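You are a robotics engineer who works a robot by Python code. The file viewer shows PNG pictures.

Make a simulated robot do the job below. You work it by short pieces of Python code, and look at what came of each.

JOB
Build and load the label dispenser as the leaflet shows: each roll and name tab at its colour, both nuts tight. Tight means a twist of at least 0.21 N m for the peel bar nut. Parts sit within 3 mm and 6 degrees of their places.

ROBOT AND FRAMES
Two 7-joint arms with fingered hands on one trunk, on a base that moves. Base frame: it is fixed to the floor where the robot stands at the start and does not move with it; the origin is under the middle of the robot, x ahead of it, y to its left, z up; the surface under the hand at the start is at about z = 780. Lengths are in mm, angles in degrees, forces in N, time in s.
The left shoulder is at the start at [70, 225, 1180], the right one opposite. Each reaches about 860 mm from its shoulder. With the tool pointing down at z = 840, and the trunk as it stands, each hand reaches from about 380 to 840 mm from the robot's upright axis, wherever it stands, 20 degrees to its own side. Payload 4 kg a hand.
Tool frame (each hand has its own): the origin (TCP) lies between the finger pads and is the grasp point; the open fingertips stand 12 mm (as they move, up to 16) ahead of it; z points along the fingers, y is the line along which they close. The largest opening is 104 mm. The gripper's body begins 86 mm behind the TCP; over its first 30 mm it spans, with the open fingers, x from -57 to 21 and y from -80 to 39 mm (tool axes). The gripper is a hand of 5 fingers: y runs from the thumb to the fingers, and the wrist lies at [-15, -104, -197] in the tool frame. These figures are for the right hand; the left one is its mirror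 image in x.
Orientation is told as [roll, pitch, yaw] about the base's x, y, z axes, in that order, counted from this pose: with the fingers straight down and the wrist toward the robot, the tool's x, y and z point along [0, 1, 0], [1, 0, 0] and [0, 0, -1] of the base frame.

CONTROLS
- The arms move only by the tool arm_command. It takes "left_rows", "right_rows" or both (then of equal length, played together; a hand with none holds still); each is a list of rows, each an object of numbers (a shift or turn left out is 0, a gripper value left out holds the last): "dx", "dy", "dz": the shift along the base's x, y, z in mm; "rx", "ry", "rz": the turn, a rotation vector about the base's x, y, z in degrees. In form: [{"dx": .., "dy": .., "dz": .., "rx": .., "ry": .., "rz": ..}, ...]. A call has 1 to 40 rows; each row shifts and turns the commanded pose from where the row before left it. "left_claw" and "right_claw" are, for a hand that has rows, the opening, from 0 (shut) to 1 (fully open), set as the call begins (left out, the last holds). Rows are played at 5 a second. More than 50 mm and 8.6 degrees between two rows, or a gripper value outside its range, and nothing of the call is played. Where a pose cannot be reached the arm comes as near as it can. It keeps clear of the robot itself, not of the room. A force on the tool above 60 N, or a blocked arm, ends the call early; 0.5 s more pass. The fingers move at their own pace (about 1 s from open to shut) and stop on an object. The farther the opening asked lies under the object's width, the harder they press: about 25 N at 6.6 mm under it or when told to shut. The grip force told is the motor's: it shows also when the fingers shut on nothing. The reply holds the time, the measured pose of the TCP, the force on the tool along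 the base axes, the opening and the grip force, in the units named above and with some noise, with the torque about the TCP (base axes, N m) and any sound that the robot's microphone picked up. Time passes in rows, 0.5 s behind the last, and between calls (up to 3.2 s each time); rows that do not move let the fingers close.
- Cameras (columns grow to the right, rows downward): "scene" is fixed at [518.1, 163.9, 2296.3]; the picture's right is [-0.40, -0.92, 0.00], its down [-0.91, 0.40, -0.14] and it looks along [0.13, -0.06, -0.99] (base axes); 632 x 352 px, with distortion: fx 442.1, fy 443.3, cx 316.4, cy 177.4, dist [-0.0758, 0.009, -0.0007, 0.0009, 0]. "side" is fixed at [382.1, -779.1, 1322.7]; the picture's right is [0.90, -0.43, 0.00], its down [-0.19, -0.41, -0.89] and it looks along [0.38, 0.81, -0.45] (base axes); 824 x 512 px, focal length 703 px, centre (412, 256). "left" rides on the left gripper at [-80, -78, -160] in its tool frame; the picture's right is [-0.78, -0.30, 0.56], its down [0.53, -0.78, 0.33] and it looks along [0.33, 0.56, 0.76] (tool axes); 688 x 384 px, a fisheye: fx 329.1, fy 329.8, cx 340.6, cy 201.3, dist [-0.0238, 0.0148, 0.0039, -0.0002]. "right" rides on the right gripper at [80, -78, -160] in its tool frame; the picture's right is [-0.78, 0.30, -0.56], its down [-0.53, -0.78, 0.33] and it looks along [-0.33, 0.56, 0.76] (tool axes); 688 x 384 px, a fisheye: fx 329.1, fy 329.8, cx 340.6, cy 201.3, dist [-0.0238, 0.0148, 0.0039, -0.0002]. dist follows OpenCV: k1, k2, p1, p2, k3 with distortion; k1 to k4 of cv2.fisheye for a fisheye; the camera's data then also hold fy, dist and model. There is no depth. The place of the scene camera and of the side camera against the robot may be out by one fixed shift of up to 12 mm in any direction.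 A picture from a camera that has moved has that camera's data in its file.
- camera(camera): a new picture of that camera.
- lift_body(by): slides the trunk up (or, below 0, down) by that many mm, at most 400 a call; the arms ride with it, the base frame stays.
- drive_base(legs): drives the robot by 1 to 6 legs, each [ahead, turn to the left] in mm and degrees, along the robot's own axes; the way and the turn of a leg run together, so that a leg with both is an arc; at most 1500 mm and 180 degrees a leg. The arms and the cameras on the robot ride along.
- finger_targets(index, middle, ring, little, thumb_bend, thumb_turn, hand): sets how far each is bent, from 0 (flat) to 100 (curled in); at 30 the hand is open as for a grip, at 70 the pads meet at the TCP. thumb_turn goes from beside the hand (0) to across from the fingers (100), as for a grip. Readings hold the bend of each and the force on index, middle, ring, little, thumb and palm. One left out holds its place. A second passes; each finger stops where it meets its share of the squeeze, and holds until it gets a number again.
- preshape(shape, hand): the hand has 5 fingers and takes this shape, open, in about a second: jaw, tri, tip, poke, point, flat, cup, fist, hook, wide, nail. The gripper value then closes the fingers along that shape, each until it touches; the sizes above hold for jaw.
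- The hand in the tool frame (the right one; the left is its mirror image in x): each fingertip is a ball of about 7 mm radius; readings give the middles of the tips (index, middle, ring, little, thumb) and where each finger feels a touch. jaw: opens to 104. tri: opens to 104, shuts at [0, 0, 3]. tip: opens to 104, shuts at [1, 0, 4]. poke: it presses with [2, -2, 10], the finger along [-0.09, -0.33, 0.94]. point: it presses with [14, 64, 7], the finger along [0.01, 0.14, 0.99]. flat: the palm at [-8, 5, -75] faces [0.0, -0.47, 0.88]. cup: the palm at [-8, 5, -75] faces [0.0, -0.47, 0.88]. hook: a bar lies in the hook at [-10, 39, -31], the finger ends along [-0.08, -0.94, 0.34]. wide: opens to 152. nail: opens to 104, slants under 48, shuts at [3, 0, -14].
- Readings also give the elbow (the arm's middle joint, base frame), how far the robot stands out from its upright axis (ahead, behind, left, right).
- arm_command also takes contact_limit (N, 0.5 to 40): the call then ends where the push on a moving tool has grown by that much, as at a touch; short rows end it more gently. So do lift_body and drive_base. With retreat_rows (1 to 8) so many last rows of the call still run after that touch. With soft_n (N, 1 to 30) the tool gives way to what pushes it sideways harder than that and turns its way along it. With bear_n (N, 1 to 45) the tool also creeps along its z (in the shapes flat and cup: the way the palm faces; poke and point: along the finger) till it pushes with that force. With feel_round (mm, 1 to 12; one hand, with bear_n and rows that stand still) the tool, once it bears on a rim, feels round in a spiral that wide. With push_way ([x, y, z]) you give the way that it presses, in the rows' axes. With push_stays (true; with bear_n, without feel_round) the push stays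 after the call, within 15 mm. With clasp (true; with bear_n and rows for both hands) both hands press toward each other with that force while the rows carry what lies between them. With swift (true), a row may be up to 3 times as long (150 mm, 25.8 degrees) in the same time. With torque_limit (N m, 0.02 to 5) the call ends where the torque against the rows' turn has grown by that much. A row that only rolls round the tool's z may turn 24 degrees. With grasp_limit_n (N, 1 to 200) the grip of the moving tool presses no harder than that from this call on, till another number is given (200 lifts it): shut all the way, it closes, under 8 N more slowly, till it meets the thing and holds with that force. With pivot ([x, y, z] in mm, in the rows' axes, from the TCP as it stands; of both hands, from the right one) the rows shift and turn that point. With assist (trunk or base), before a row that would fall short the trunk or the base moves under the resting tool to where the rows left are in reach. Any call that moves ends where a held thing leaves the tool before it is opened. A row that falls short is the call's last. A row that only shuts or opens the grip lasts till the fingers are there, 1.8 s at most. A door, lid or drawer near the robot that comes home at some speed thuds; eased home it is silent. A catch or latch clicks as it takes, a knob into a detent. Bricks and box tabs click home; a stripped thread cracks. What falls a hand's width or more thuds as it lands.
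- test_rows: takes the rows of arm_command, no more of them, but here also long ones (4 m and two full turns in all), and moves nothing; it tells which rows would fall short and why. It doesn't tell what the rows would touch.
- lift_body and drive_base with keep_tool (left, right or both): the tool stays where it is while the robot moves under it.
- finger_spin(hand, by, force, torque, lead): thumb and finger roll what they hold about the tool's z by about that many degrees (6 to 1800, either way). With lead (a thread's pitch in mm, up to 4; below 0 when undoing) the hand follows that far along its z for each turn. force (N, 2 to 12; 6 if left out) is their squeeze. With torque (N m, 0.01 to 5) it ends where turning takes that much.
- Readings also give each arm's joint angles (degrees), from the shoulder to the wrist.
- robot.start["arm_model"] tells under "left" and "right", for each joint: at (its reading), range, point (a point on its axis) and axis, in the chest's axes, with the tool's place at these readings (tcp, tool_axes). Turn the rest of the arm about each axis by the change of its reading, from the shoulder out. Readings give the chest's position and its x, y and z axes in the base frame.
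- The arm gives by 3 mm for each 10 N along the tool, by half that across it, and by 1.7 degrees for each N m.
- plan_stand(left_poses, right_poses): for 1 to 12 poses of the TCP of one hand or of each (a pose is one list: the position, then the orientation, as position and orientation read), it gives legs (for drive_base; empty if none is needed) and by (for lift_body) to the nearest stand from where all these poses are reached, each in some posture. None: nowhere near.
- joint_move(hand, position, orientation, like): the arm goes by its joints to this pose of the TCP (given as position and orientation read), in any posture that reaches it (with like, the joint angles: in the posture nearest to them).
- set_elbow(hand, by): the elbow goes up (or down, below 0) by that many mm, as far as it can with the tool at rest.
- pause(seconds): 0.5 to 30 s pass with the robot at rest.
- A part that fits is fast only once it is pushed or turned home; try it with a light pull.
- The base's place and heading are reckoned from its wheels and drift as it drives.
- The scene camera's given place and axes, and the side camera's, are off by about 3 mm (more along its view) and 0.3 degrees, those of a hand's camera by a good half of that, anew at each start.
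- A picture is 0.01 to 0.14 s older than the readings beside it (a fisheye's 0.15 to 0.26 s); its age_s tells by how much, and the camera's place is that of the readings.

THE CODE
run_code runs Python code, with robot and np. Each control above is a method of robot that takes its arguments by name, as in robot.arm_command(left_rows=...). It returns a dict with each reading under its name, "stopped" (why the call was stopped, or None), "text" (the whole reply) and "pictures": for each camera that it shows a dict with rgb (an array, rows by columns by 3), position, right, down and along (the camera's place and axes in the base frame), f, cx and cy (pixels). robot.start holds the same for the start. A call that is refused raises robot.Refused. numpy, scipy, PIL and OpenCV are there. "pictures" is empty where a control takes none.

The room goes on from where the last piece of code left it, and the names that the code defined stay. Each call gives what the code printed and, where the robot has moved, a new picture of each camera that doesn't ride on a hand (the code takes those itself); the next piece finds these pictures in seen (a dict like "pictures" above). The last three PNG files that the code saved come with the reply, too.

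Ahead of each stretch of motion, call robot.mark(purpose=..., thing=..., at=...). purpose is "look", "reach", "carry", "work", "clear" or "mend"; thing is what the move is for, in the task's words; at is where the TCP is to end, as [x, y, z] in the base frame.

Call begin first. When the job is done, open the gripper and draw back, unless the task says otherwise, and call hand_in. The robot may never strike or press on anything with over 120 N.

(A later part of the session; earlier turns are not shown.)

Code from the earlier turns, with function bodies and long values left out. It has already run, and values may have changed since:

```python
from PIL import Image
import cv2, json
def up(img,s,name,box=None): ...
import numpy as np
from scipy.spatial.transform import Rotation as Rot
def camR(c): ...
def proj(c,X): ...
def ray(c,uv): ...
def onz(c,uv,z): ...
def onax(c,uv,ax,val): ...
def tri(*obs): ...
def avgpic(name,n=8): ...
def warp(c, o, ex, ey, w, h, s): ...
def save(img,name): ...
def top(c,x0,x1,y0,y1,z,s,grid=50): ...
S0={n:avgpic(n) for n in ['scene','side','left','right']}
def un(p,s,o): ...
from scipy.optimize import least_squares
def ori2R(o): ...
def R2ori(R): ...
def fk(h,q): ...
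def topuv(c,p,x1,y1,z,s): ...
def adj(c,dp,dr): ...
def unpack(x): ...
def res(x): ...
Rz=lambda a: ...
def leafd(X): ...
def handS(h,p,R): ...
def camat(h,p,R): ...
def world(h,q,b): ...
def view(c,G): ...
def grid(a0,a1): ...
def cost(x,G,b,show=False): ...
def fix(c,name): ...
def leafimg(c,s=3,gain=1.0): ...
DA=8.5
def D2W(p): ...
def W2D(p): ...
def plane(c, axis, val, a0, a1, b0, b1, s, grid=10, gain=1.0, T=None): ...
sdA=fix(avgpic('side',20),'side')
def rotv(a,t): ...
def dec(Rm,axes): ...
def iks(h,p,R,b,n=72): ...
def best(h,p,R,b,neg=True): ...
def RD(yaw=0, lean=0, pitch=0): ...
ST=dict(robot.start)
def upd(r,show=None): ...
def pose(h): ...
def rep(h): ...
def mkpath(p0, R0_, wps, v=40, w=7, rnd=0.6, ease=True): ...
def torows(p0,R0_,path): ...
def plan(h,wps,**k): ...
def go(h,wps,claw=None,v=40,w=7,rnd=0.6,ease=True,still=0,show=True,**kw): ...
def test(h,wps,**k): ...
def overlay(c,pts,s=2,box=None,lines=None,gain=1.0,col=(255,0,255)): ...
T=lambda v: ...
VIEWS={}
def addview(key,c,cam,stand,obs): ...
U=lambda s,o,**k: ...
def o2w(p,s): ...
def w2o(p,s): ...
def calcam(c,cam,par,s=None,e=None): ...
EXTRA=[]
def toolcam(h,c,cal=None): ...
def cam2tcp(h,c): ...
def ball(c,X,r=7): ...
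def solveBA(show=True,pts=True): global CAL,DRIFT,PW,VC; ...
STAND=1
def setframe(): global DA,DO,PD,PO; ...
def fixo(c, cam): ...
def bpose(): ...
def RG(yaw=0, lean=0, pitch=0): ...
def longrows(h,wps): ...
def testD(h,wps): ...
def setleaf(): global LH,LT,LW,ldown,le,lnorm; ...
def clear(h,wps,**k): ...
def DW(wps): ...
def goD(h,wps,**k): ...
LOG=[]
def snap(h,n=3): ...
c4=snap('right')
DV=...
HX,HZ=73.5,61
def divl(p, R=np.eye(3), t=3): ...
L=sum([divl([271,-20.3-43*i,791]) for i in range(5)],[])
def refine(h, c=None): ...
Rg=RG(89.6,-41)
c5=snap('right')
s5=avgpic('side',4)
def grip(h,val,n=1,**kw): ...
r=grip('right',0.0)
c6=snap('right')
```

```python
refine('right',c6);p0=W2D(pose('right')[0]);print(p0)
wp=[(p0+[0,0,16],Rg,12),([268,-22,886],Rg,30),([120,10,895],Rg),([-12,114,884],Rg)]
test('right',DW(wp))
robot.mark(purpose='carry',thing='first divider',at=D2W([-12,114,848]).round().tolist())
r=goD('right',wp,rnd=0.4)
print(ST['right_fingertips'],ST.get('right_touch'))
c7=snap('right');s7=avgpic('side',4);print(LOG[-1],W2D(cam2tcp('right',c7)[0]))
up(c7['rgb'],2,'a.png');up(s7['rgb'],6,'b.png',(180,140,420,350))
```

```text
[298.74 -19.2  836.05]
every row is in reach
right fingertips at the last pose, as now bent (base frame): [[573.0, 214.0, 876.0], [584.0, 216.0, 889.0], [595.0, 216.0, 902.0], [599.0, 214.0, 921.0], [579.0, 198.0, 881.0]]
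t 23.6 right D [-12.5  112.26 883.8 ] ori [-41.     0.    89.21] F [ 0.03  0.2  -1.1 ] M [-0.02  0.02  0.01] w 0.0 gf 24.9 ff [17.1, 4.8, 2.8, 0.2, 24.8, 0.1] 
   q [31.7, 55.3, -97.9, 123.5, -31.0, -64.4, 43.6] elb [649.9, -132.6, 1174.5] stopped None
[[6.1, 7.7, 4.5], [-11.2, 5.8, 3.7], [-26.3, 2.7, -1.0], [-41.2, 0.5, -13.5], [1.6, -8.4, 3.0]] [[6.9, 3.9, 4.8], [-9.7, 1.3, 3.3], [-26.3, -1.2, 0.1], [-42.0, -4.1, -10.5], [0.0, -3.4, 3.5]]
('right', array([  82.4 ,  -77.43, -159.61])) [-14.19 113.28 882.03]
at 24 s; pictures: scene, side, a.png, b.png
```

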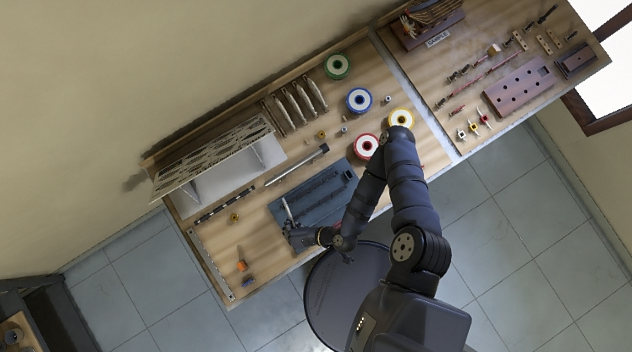

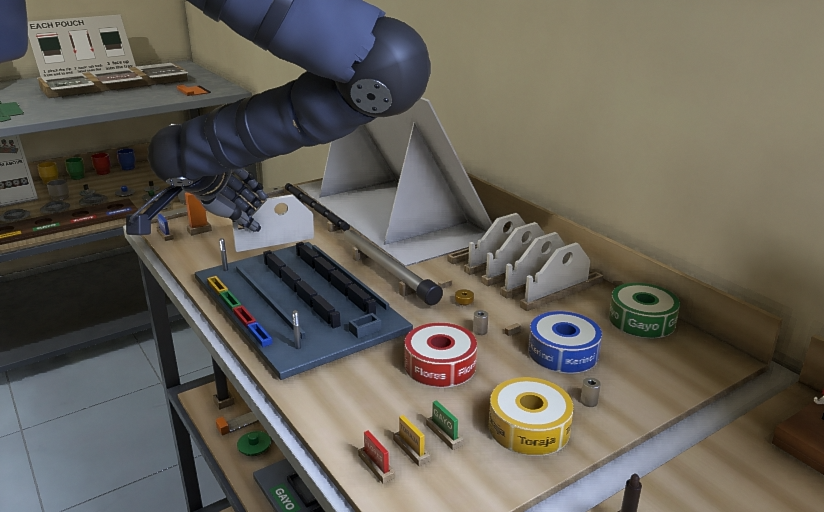

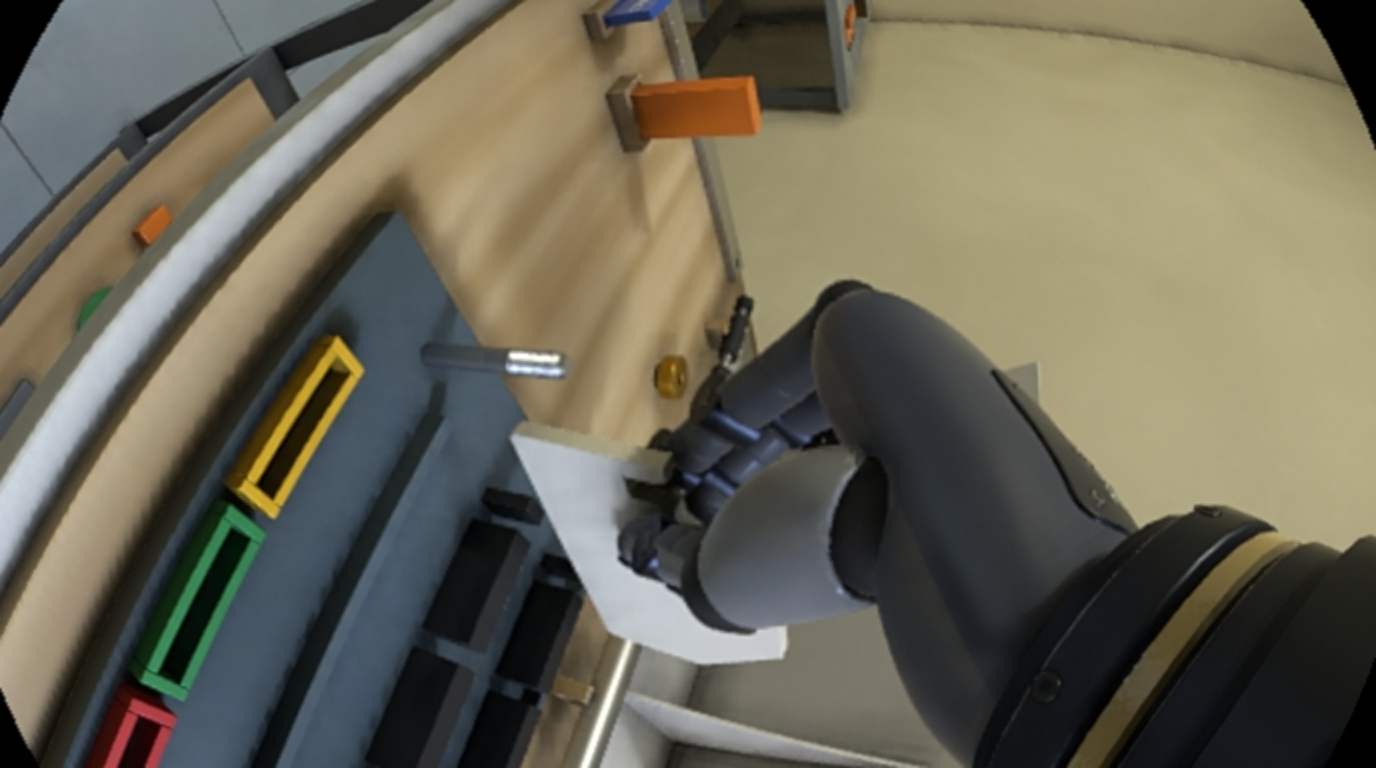

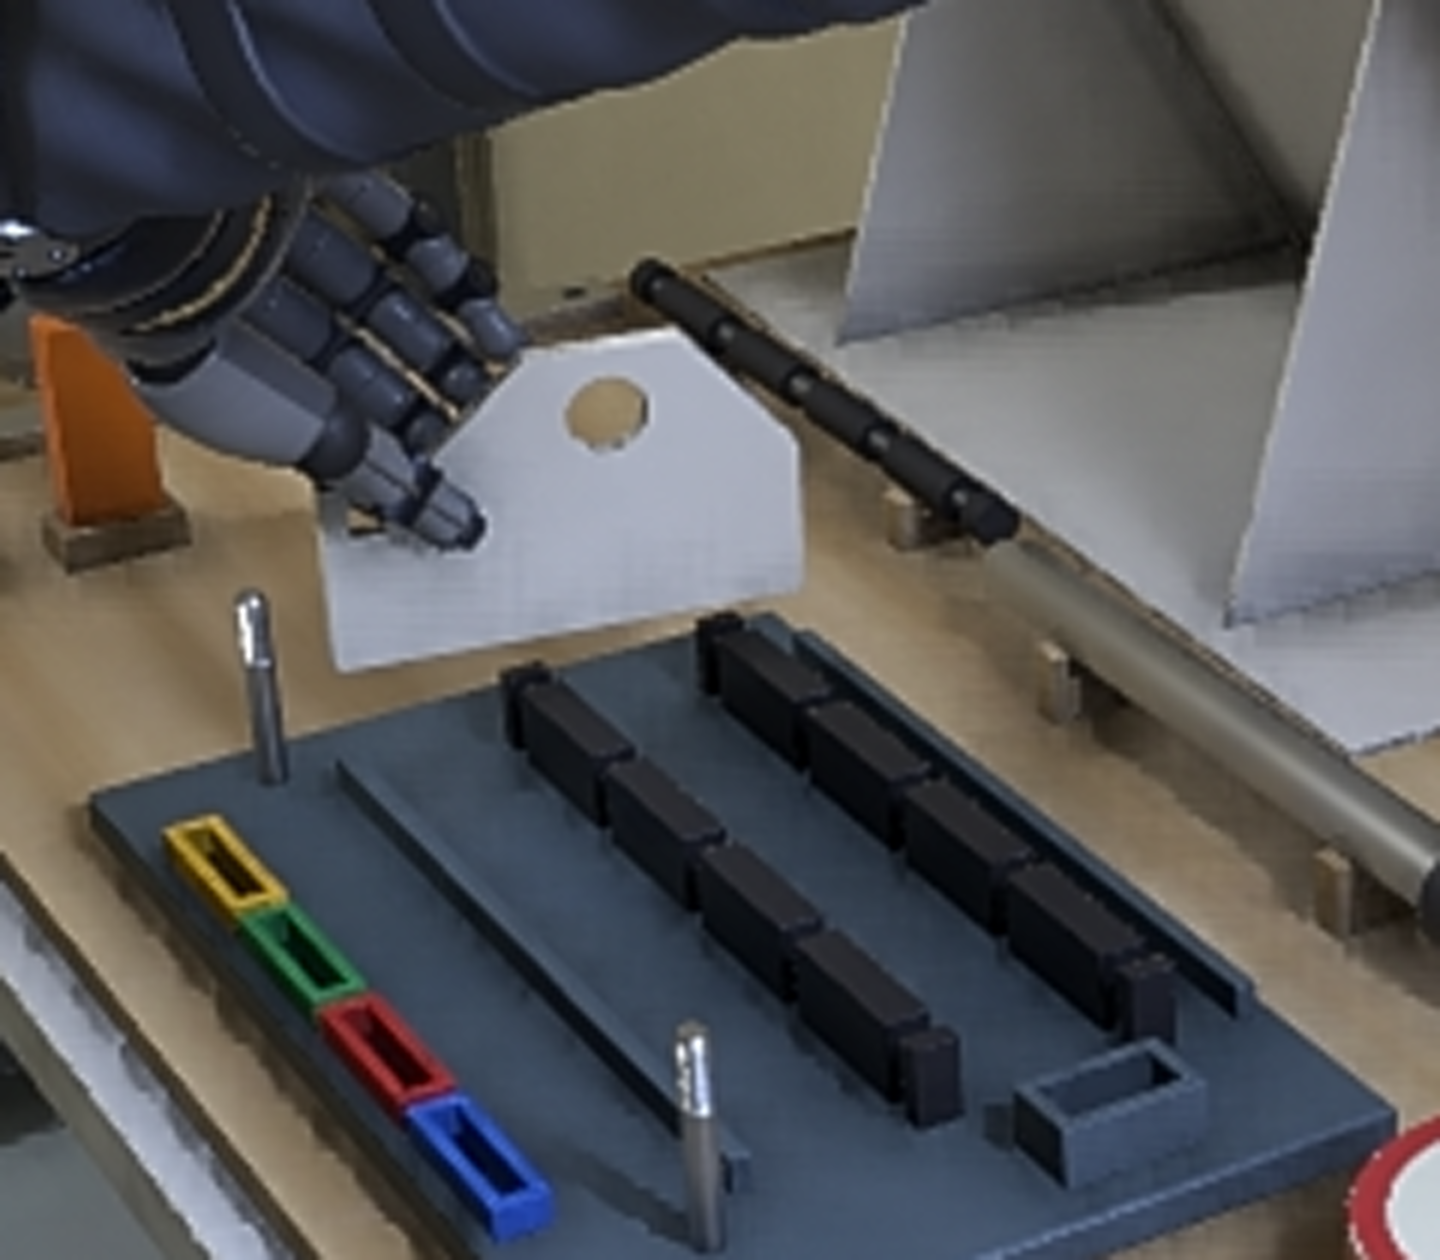

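```python
up(c7['rgb'],7,'a.png',(200,160,410,384))
Image.fromarray(np.clip(255*(cv2.resize(c7['rgb'][170:384,60:310],None,fx=6,fy=6,interpolation=cv2.INTER_CUBIC)/255.)**(1/1.8),0,255).astype(np.uint8)).save('b.png')
f7=fixo(c7,'right')
save(np.vstack([plane(c,'z',824,-10,85,-10,130,7,10,1.8) for c in (f7,fixo(S0['right'],'right') if 0 else fixo(s7,'side'))]),'c.png')
```

```text
at 24 s; pictures: a.png, b.png, c.png
```

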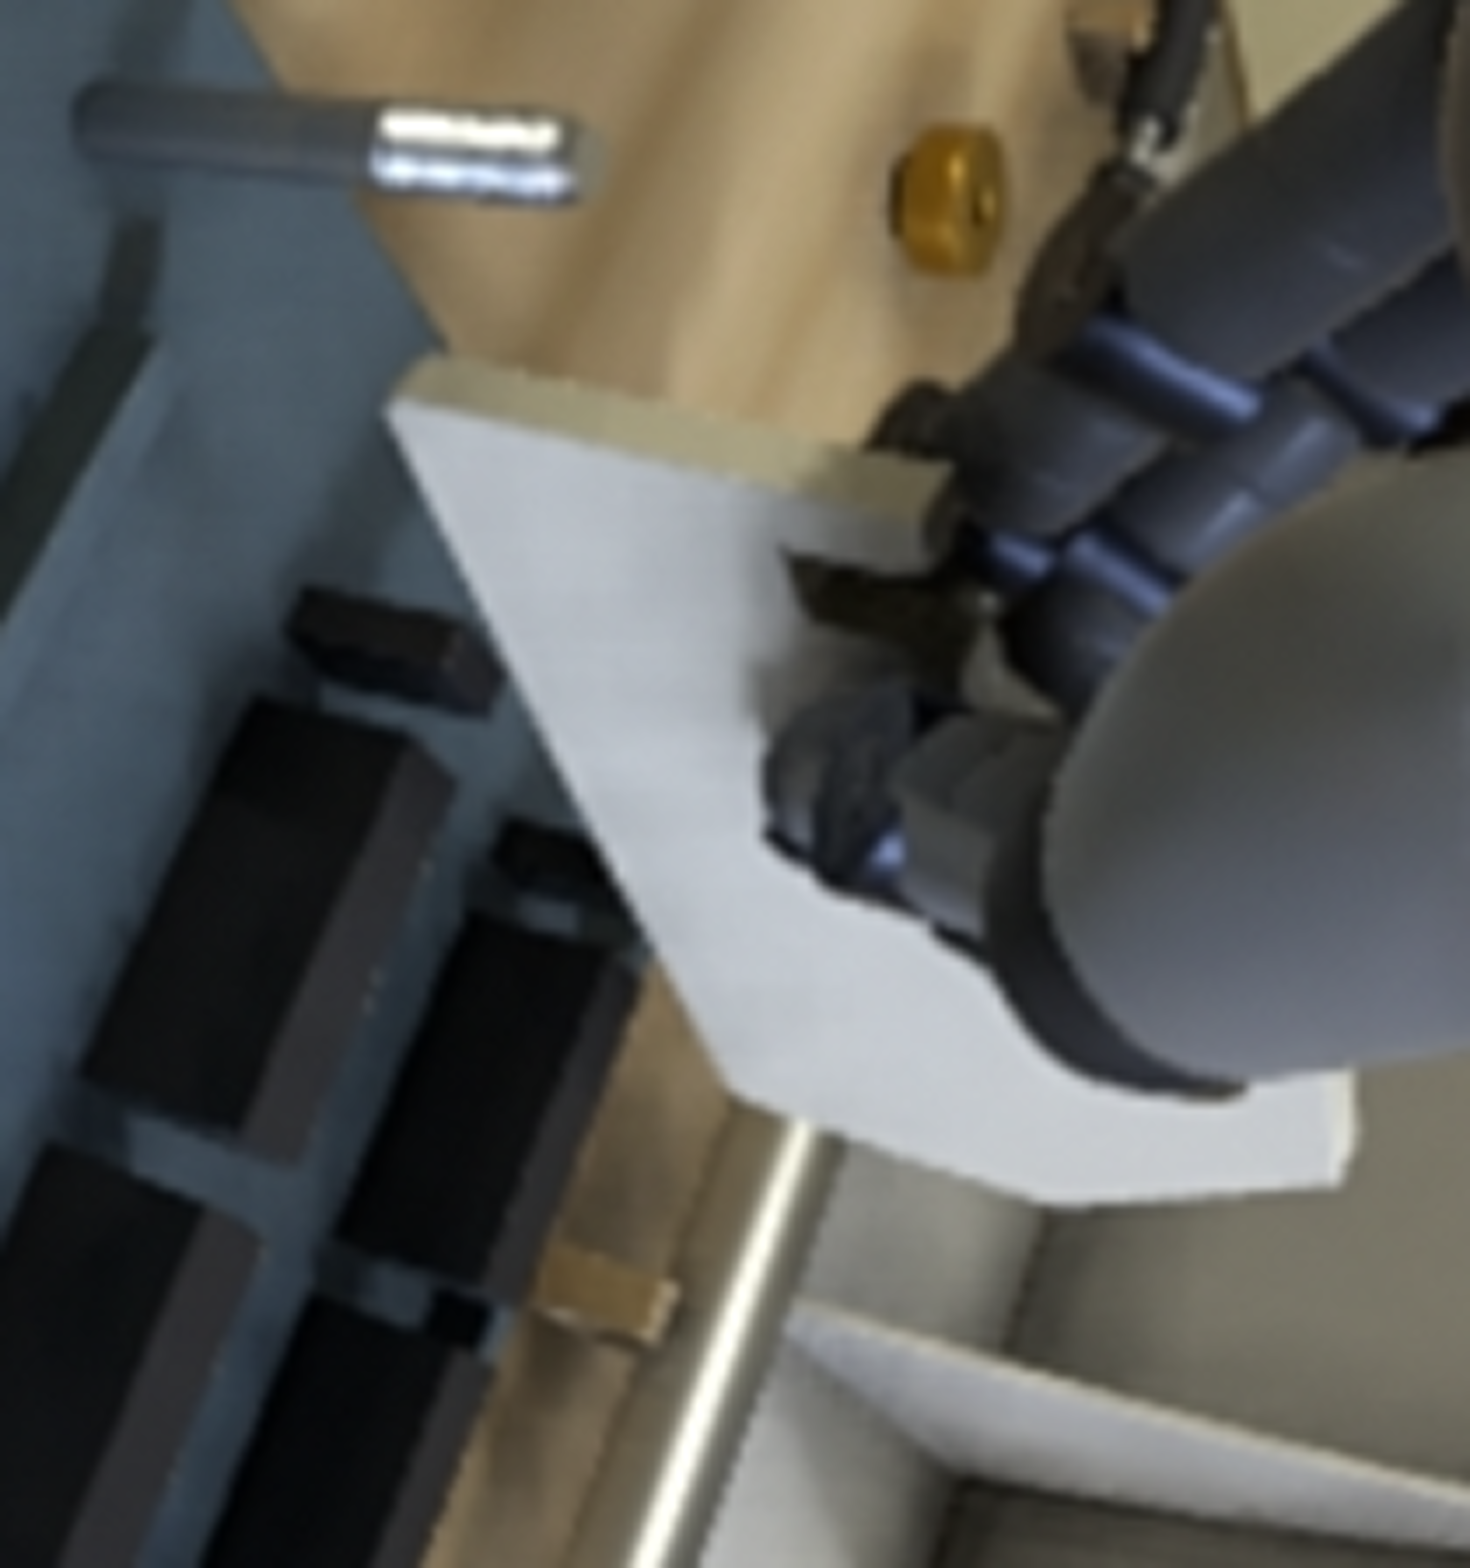

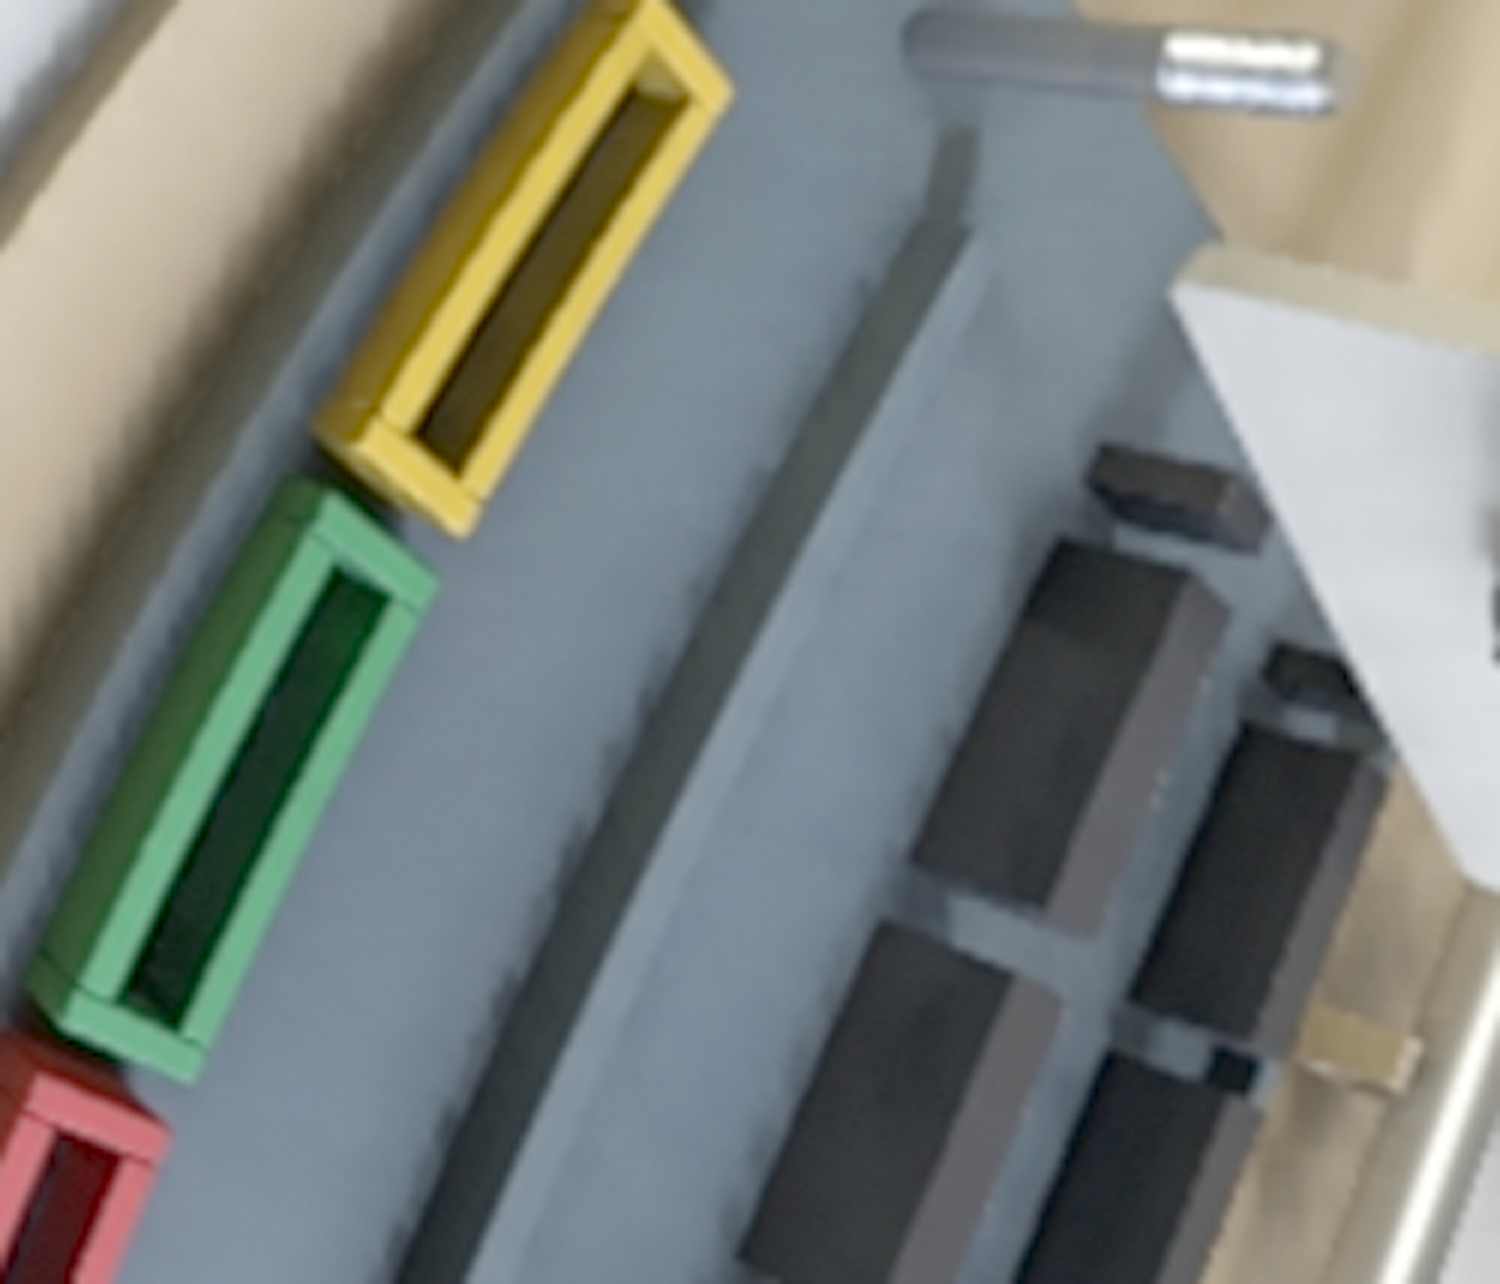

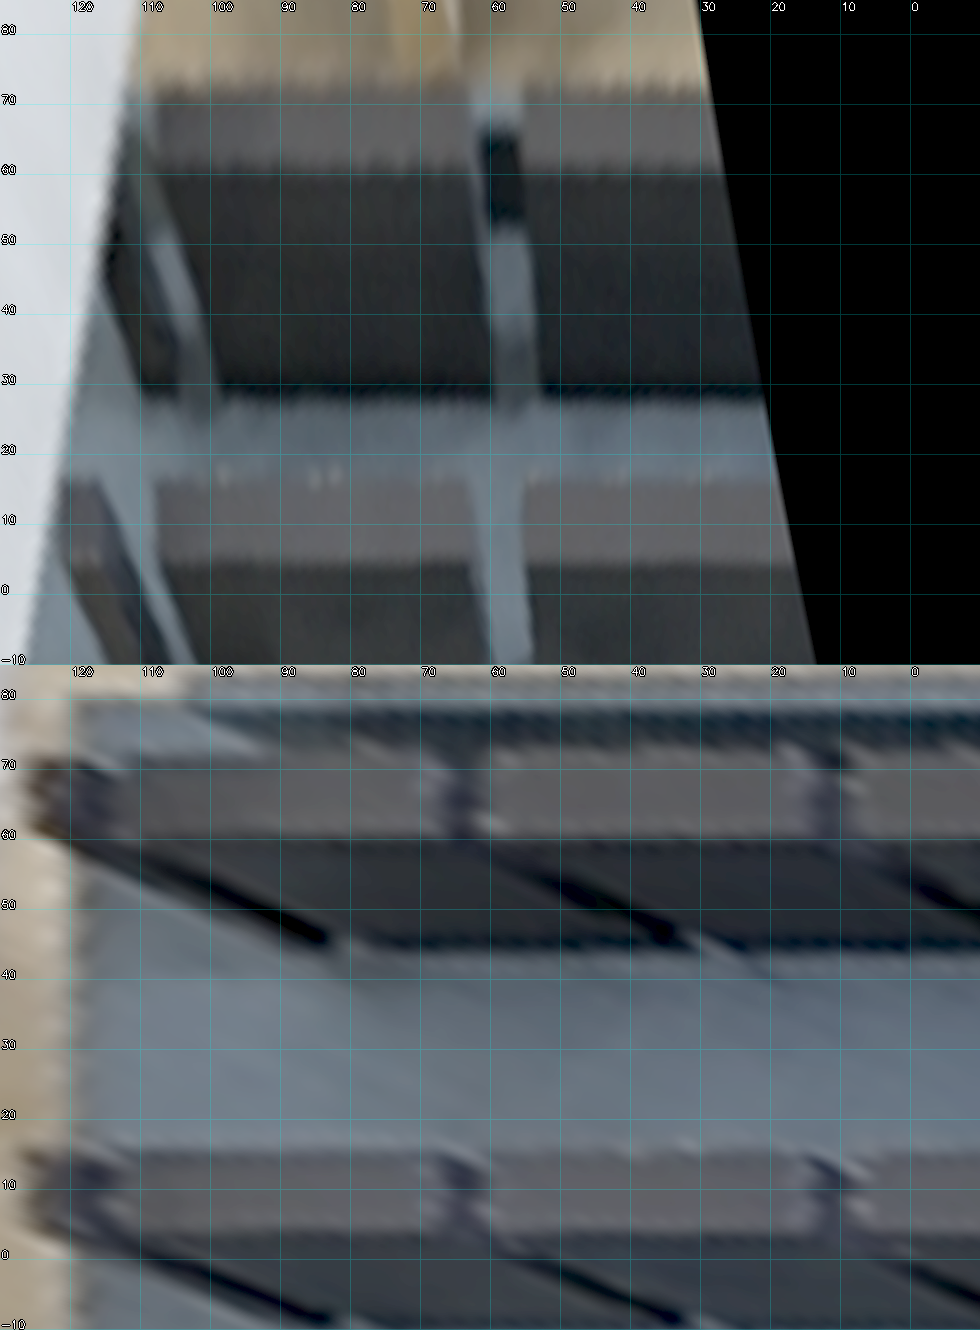

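```python
VIEWS['side0']['obs'].update(U(6,(185,215),Ybl=(190,365),Yfl=(134,380),Ybr=(258,450),Gfl=(211,470),Gbr=(336,539),Rfl=(287,559),Rbr=(427,642),Bfl=(376,661),Bbr=(523,741),Bfr=(464,761)))
VIEWS['right0']['obs'].update(U(4,(0,20),Ybl=(193,602),Ybr=(293,657),Yfr=(275,693),Yfl=(172,634),Gbl=(301,663),Gbr=(405,717),Gfr=(390,753),Gfl=(283,696),Rbl=(414,724),Rbr=(526,781),Rfr=(512,815),Rfl=(397,757),Bbl=(535,786),Bbr=(651,842),Bfr=(638,876),Bfl=(521,818)))
VIEWS['left0']['obs'].update(U(4,(330,0),Ybl=(820,1080),Ybr=(934,981),Yfr=(958,1018),Yfl=(845,1118),Gbl=(938,975),Gbr=(1044,876),Gfr=(1068,909),Gfl=(962,1011),Rbl=(1048,869),Rbr=(1145,768),Rfr=(1170,798),Rfl=(1073,902),Bbl=(1149,762),Bbr=(1231,672),Bfr=(1256,699),Bfl=(1173,792)))
addview('c7',c7,'right',1,{**U(6,(60,170),Ybl=(735,92),Ybr=(464,540),Yfr=(350,437),Gbl=(440,582),Gbr=(192,1085),Gfr=(60,1022),Gfl=(332,490),Rbl=(175,1132)),**U(7,(200,160),stL=(598,160),nL=(985,205)),**U(2,(0,0),FL=(397,211))})
VIEWS['left0']['obs'].pop('stL');VIEWS['left0']['obs'].pop('stR')
def flat(P,ks,s=.3):
    z=np.array([P[k][2] for k in ks]);return (z-z.mean())/s
EXTRA[:]=[lambda P:flat(P,['FL','FR','BL','BR']),lambda P:flat(P,['stL','stR']),lambda P:flat(P,['red','blue','green','yel']),lambda P:flat(P,['nL','nR']),lambda P:flat(P,['s1','s2']),lambda P:flat(P,['pb1','pb2']),lambda P:flat(P,[a+b for a in 'YGRB' for b in ['bl','br','fl','fr']],.5)]
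solveBA()
def vcam(key):
    c=VC[key];s=DRIFT[STAND];c=adj(c,np.zeros(3),[0,0,-s[2]]);c['position']=w2o(c['position'],s);return c
print('c7 shift',W2D(vcam('c7')['position'])-W2D(fixo(c7,'right')['position']))
def fitpose(obs,p0,prior=None,show=True):
    # obs: list of (camera, model point, pixel); pose in D
    def rs_(x):
        R=Rot.from_rotvec(np.radians(x[3:6])).as_matrix()
        r=np.concatenate([proj(c,D2W(R@np.array(m,float)+x[:3]))[0]-u for c,m,u in obs])
        return r if prior is None else np.r_[r,prior(x)]
    s=least_squares(rs_,np.r_[p0,0,0,0],loss='soft_l1')
    if show: print('pose',s.x,'res',s.fun.round(1))
    return s.x[:3],Rot.from_rotvec(np.radians(s.x[3:6])).as_matrix()
f7=vcam('c7');g7=fixo(s7,'side')
A=U(6,(180,140),fb=(339,671),rb=(803,588),rs=(797,438),tr=(675,332),tf=(524,352),h=(607,413))
Bq=U(7,(200,160),fb=(385,406),rb=(731,1092),rs=(1048,1202),tr=(1340,1183),n1=(781,547),pt=(920,522),fbl=(428,352),ptl=(953,463))
for k in ['fb','rb','rs','tr']:
    X,e=tri((g7,A[k]),(f7,Bq[k]));print(k,W2D(X),e)
MP=dict(fb=(0,-3,0),rb=(124,-3,0),rs=(124,-3,45),tr=(93,-3,80),tf=(54,-3,80),h=(HX,-3,HZ),n1=(7,-3,39),pt=(0,-3,51.5),fbl=(0,3,0),ptl=(0,3,51.5))
pp,RR=fitpose([(g7,MP[k],A[k]) for k in A]+[(f7,MP[k],Bq[k]) for k in Bq],[-40,120,838])
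for k in A: 
    d=ray(g7,A[k])@Rz(DA)@RR;o=(W2D(g7['position'])-pp)@RR;print('side',k,o+d*(-3-o[1])/d[1])
save(overlay(f7,None,5,(200,160,410,384),divl(pp,RR)),'a.png');save(overlay(g7,None,8,(210,180,340,280),divl(pp,RR)),'b.png')
```

```text
{'scene': array([-11.28,  -1.08,   9.87,  -0.23,   0.09,  -0.17]), 'side': array([-10.26,   0.05,  -0.59,  -0.13,  -0.07,  -0.19]), 'left': array([ 0.88, -1.09,  0.83, -0.16, -0.2 , -0.06]), 'right': array([ 1.73,  0.99, -0.72,  0.01,  0.19, -0.02])} 
 [[ 0.01  0.01  0.    0.01]
 [ 2.58 -2.26 -0.24 -0.65]]
scene0 rms 0.36 {}
side0 rms 0.39 {}
left0 rms 0.43 {'Gfl': 1.2}
right0 rms 0.44 {'FL': 1.3}
c3 rms 0.31 {}
c1 rms 0.52 {'d1r': 1.1}
c1l rms 0.24 {}
c2 rms 0.36 {}
c4 rms 0.30 {}
c7 rms 0.19 {}
sidetips [[0.2, -0.3], [-0.9, -0.7]]
DA,DO 8.858591235844173 [603.08  97.14   0.  ]
{'BL': [97.7, 157.7, 803.5], 'BR': [97.7, -157.7, 803.6], 'Bbl': [-80.4, -46.6, 813.2], 'Bbr': [-80.6, -94.3, 813.2], 'Bfl': [-93.6, -46.0, 813.2], 'Bfr': [-94.0, -94.1, 813.2], 'FL': [-97.7, 156.4, 803.4], 'FR': [-97.7, -156.4, 803.4], 'Gbl': [-79.9, 57.3, 813.1], 'Gbr': [-80.4, 9.8, 813.3], 'Gfl': [-93.7, 57.7, 813.0], 'Gfr': [-94.1, 10.0, 813.2], 'Rbl': [-80.2, 5.7, 813.3], 'Rbr': [-80.7, -43.5, 813.2], 'Rfl': [-94.1, 6.8, 813.2], 'Rfr': [-93.9, -43.1, 813.2], 'TL': [251.3, 429.3, 1056.1], 'TR': [239.0, 10.1, 1056.4], 'Ybl': [-79.6, 109.4, 813.3], 'Ybr': [-79.9, 61.3, 813.2], 'Yfl': [-94.1, 110.5, 813.4], 'Yfr': [-94.8, 61.9, 813.2], 'blue': [236.1, -304.9, 827.5], 'd1f': [325.8, -19.9, 871.2], 'd1p': [273.0, -18.8, 843.2], 'd1r': [363.6, -19.6, 871.3], 'd2f': [323.1, -63.3, 871.3], 'd2p': [274.0, -62.1, 842.7], 'd2r': [363.8, -62.9, 871.4], 'd3p': [273.4, -106.6, 843.3], 'green': [384.5, -311.4, 827.6], 'k1': [-16.8, 337.0, 865.3], 'k2': [-45.0, 338.0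, 865.5], 'lc': [199.2, 11.5, 793.1], 'nL': [123.0, 274.4, 806.1], 'nR': [207.1, -131.7, 806.1], 'pb1': [-95.3, 421.5, 799.0], 'pb2': [160.1, 427.1, 799.0], 'red': [85.1, -238.6, 827.5], 'rk5': [423.1, -203.1, 803.1], 's1': [177.6, -204.9, 818.8], 's2': [188.7, -395.8, 818.8], 'stL': [-55.6, 135.6, 858.7], 'stR': [-55.9, -118.3, 858.5], 'yel': [97.5, -391.1, 827.5]}
c7 shift [-0.26  0.11 -0.18]
fb [-41.09 118.97 839.61] [0.27222251685384063, 0.6968051494767243]
rb [ 81.17  99.86 837.37] [0.6358686560636306, 1.169071860961297]
rs [ 80.72  96.06 881.42] [1.218941125433178, 2.327367178140799]
tr [ 49.57  97.35 918.48] [0.8529009719403307, 1.8189359733269994]
pose [-40.36 123.03 838.39   4.92  -0.    -9.5 ] res [-0.1  0.8  0.2  0.7  0.4  0.8  0.5  1.4  0.5  2.  -0.   1.  -0.4 -1.4  1.1  0.3  3.1  0.4  0.3 -1.1  2.1  0.4  0.1  0.1 -1.2 -0.6  0.1  0.4]
side fb [ 0.28 -3.    1.39]
side rb [123.77  -3.     1.35]
side rs [123.47  -3.    46.55]
side tr [92.32 -3.   82.51]
side tf [53.47 -3.   83.38]
side h [73.61 -3.   62.67]
at 24 s; pictures: a.png, b.png
```

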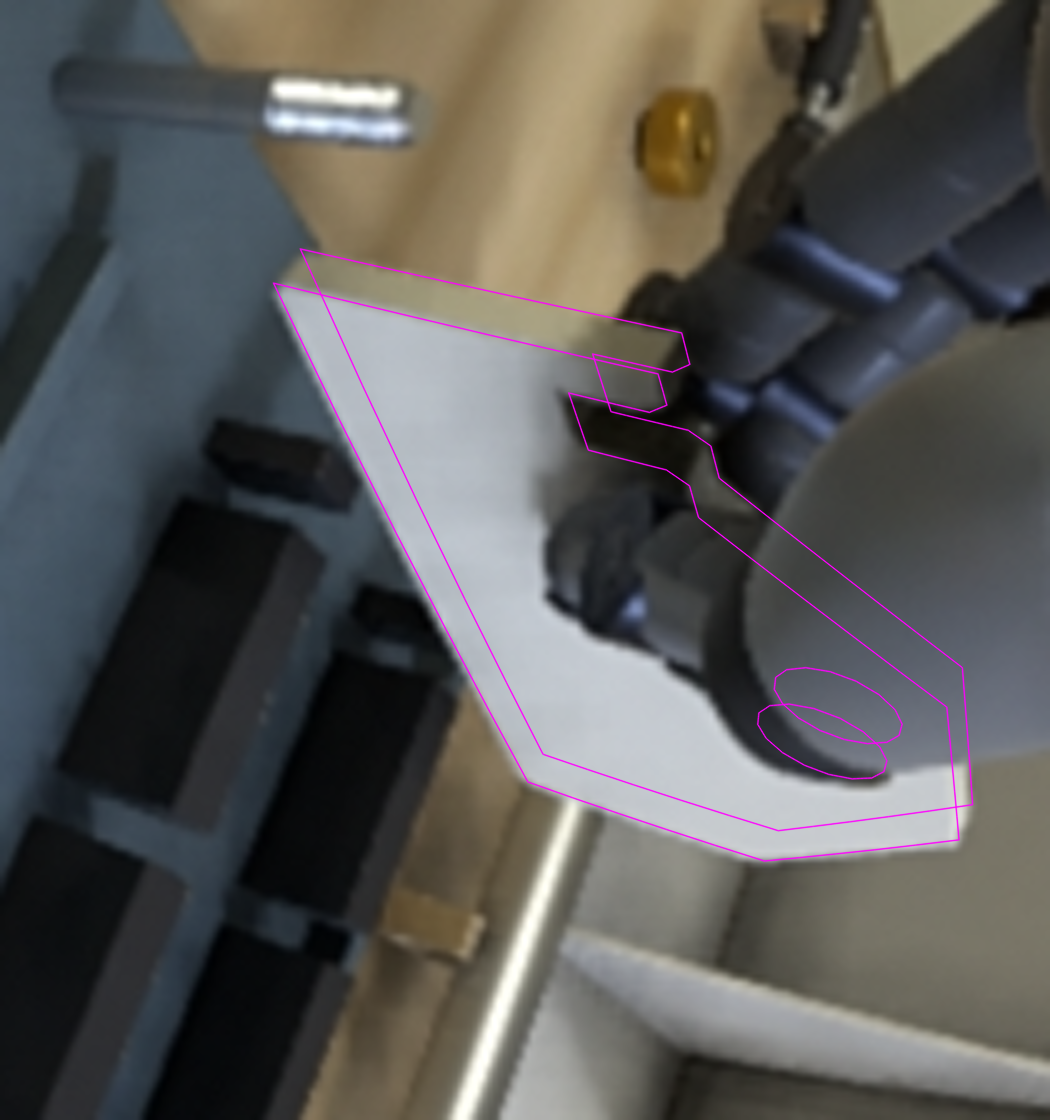

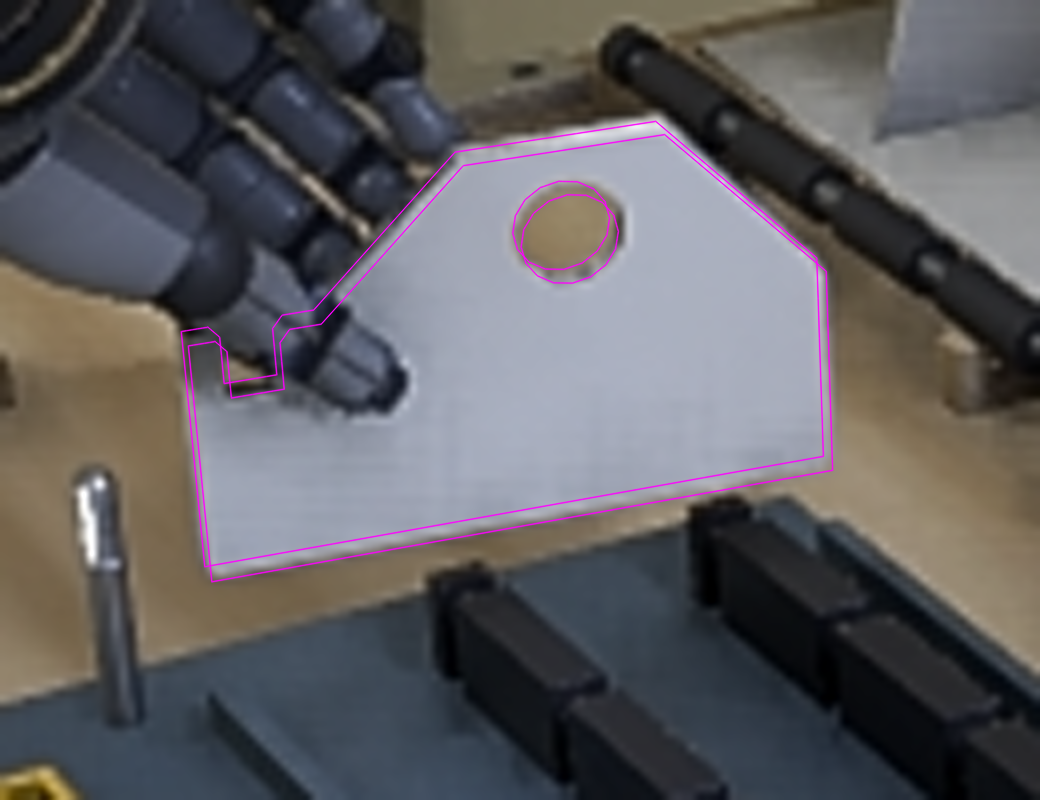

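```python
r0=vcam('right0');l0=vcam('left0');g0=fixo(sdA,'side') if 0 else vcam('side0');g0=dict(g0);g0['rgb']=sdA['rgb']
save(np.hstack([plane(c,'z',811.5,-60,105,70,140,6,10,1.9) for c in (f7,g0,r0)]),'a.png')
save(np.vstack([plane(c,'z',824,-10,85,-110,130,5,10,1.9) for c in (r0,l0)]),'b.png')
save(plane(g0,'y',-104.5,795,835,-70,110,8,10,1.9),'c.png')
```

```text
at 24 s; pictures: a.png, b.png, c.png
```

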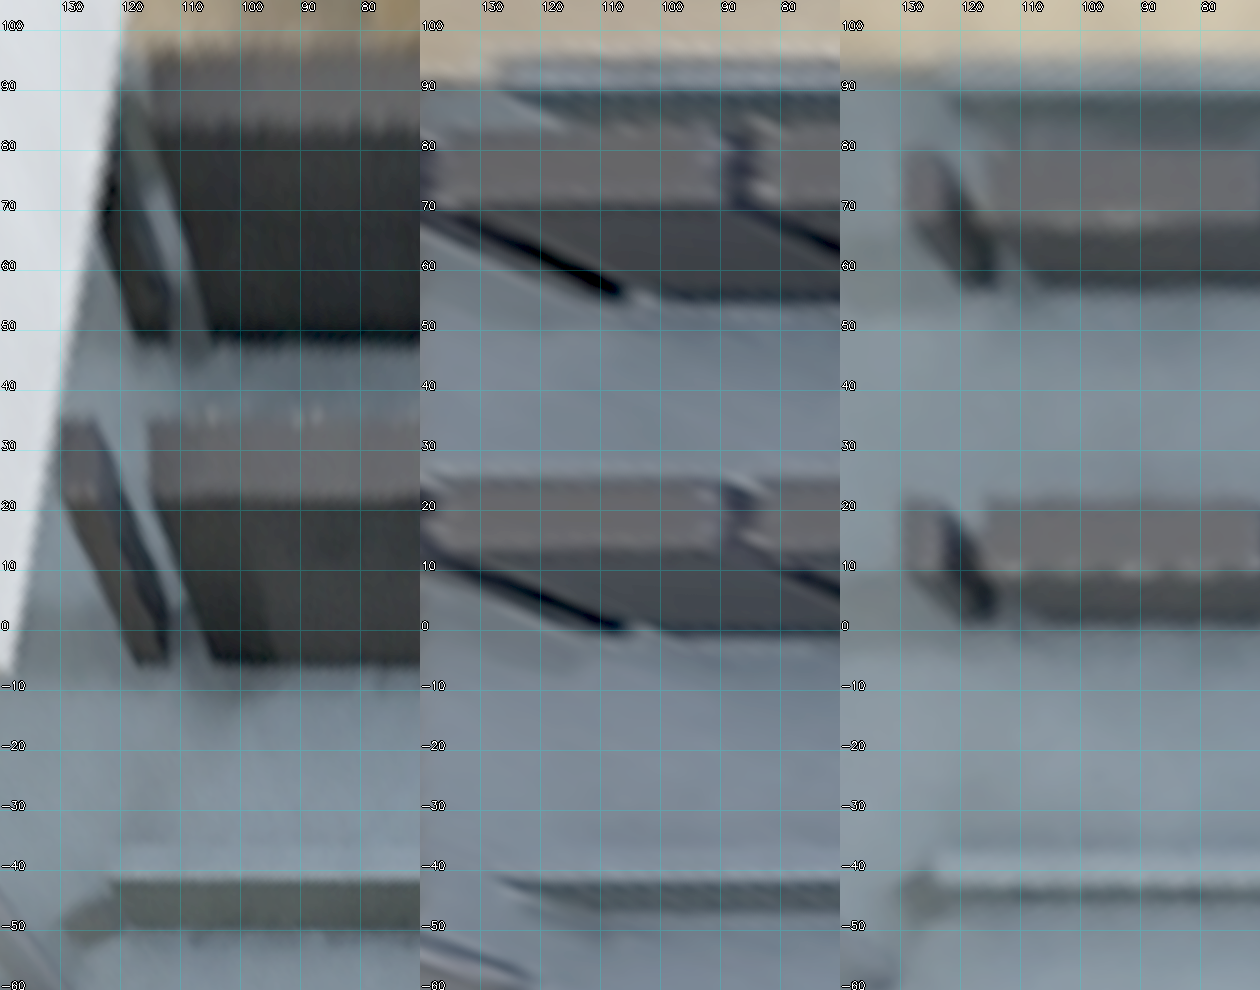

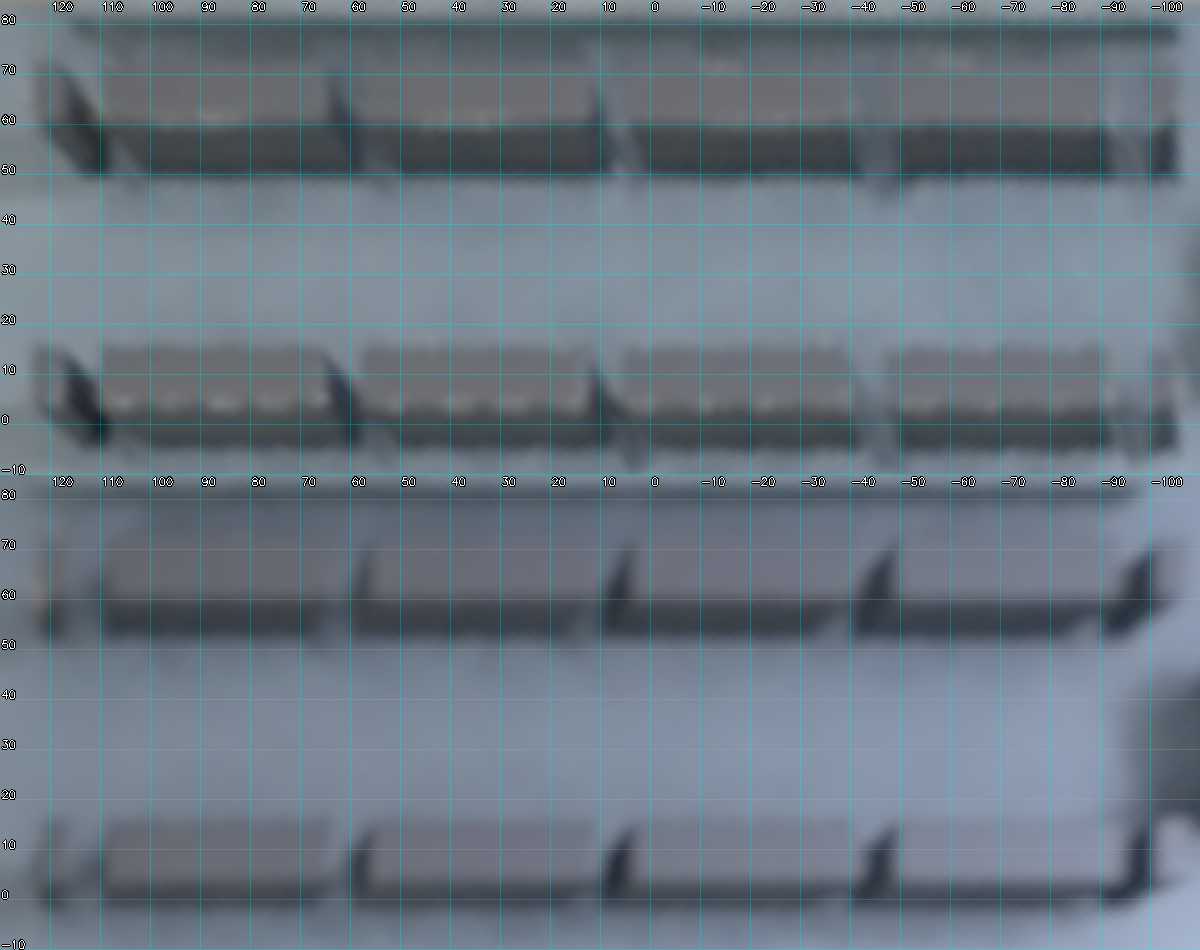

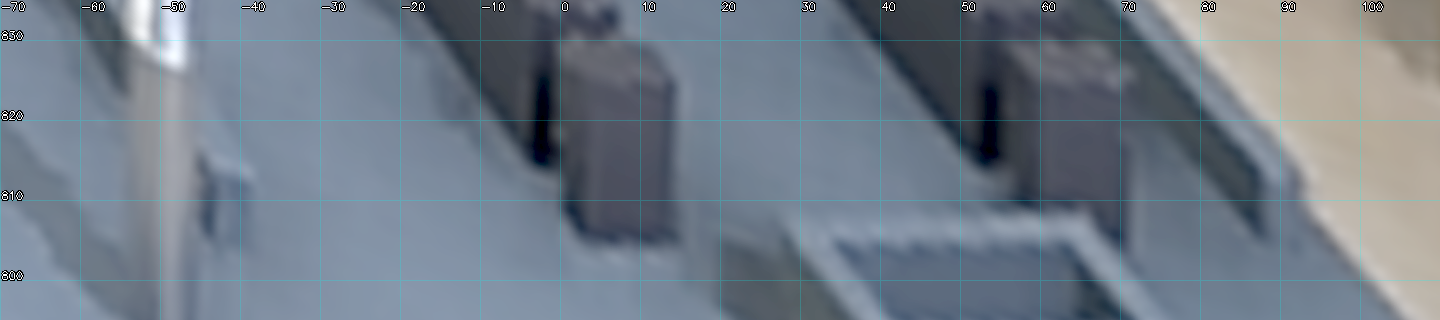

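```python
SL=[112.5-52*i for i in range(5)];ZB=803.5;ZC=824
def box(x0,x1,y0,y1,z0,z1):
    a=[(x0,y0),(x1,y0),(x1,y1),(x0,y1),(x0,y0)]
    return [D2W([(x,y,z1) for x,y in a]),D2W([(x0,y0,z1),(x0,y0,z0),(x0,y1,z0),(x0,y1,z1)])]
def basel():
    L=[];e=[SL[0]+13]+SL+[SL[-1]-13]
    for x0 in(4.3,60.5):
        for a,b in zip(e[:-1],e[1:]): L+=box(x0,x0+12,b+3.5,a-3.5,ZB,ZC)
    return L+box(-41.6,-36.6,-104.5,121.5,ZB,811.5)+box(89.5,94.5,-104.5,121.5,ZB,811.5)
DV=np.array([(0,0),(0,50),(5,50),(7,48),(7,38),(17,38),(17,48),(19,50),(25,50),(54,80),(93,80),(124,44),(124,0),(0,0)],float)
MP.update(rs=(124,-3,44),n1=(7,-3,38),pt=(0,-3,50),ptl=(0,3,50))
pp,RR=fitpose([(g7,MP[k],A[k]) for k in A if k!='tf']+[(f7,MP[k],Bq[k]) for k in Bq],[-40,120,838])
pp_,RR_=fitpose([(f7,MP[k],Bq[k]) for k in Bq],[-40,120,838])
def poseD(h):
    p,R=pose(h);return W2D(p),Rz(-DA)@R
def camD(h,c):
    p,R=cam2tcp(h,c);return W2D(p),Rz(-DA)@R
def toolfor(h,pp,RR,pt,Rt=np.eye(3)):
    # tool pose (D position, base orientation) that takes the held part from (pp,RR) to (pt,Rt)
    p,R=poseD(h);dR=Rt@RR.T;return np.array(pt)+dR@(p-pp),Rz(DA)@dR@R
ST['right_position']=cam2tcp('right',c7)[0].tolist();ST['right_orientation']=R2ori(cam2tcp('right',c7)[1]).tolist()
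pt,Rt=toolfor('right',pp,RR,[-35.4,SL[0],829]);print(pt,R2ori(Rz(-DA)@Rt))
p,R=poseD('right');INH=(R.T@(pp-p),R.T@RR)
r=goD('right',[(pt,Rt)],w=4)
c8=snap('right');s8=avgpic('side',4);f8=fixo(c8,'right');p,R=camD('right',c8);print(p,R2ori(R))
pq,RQ=p+R@INH[0],R@INH[1];print(pq,np.degrees(Rot.from_matrix(RQ).as_rotvec()))
save(overlay(f8,None,7,(190,170,410,384),divl(pq,RQ)[::2]+basel(),1.5),'a.png');save(overlay(fixo(s8,'side'),None,9,(210,190,370,320),divl(pq,RQ)+basel(),1.3),'b.png')
Image.fromarray(np.clip(255*(cv2.resize(c8['rgb'][170:384,190:410],None,fx=7,fy=7,interpolation=cv2.INTER_CUBIC)/255.)**(1/1.5),0,255).astype(np.uint8)).save('c.png')
```

```text
pose [-41.12 122.42 839.59   4.39   0.73  -9.48] res [-0.5  0.4 -0.1  1.1  0.3  1.6  0.7  1.2  0.   0.8  0.3 -1.1  0.3  0.5  1.6  0.1  0.6 -1.1  2.1  0.5 -0.4  0.1 -0.5 -0.3 -0.5  0.4]
pose [-40.84 122.65 839.36   4.37   0.97  -9.67] res [ 0.4 -1.2 -0.4  0.5  0.8  0.2 -0.2 -1.   2.1  0.5 -0.4  0.2 -0.5 -0.3 -0.5  0.4]
[ -7.61 112.03 872.14] [-41.39   4.28  98.7 ]
t 24.8 right D [ -4.55 111.59 874.3 ] ori [-41.2    3.9   98.74] F [ 0.2  -0.64  0.3 ] M [ 0.04  0.04 -0.02] w 0.0 gf 24.6 ff [17.0, 4.7, 2.2, 0.5, 24.3, 0.0] 
   q [34.9, 58.1, -100.1, 122.0, -28.7, -54.7, 37.1] elb [657.5, -137.1, 1191.8] stopped None
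[ -8.13 111.57 871.87] [-41.34   3.97  98.65]
[-35.99 112.29 828.78] [ 0.3   0.1  -0.06]
at 25 s; pictures: scene, side, a.png, b.png, c.png
```

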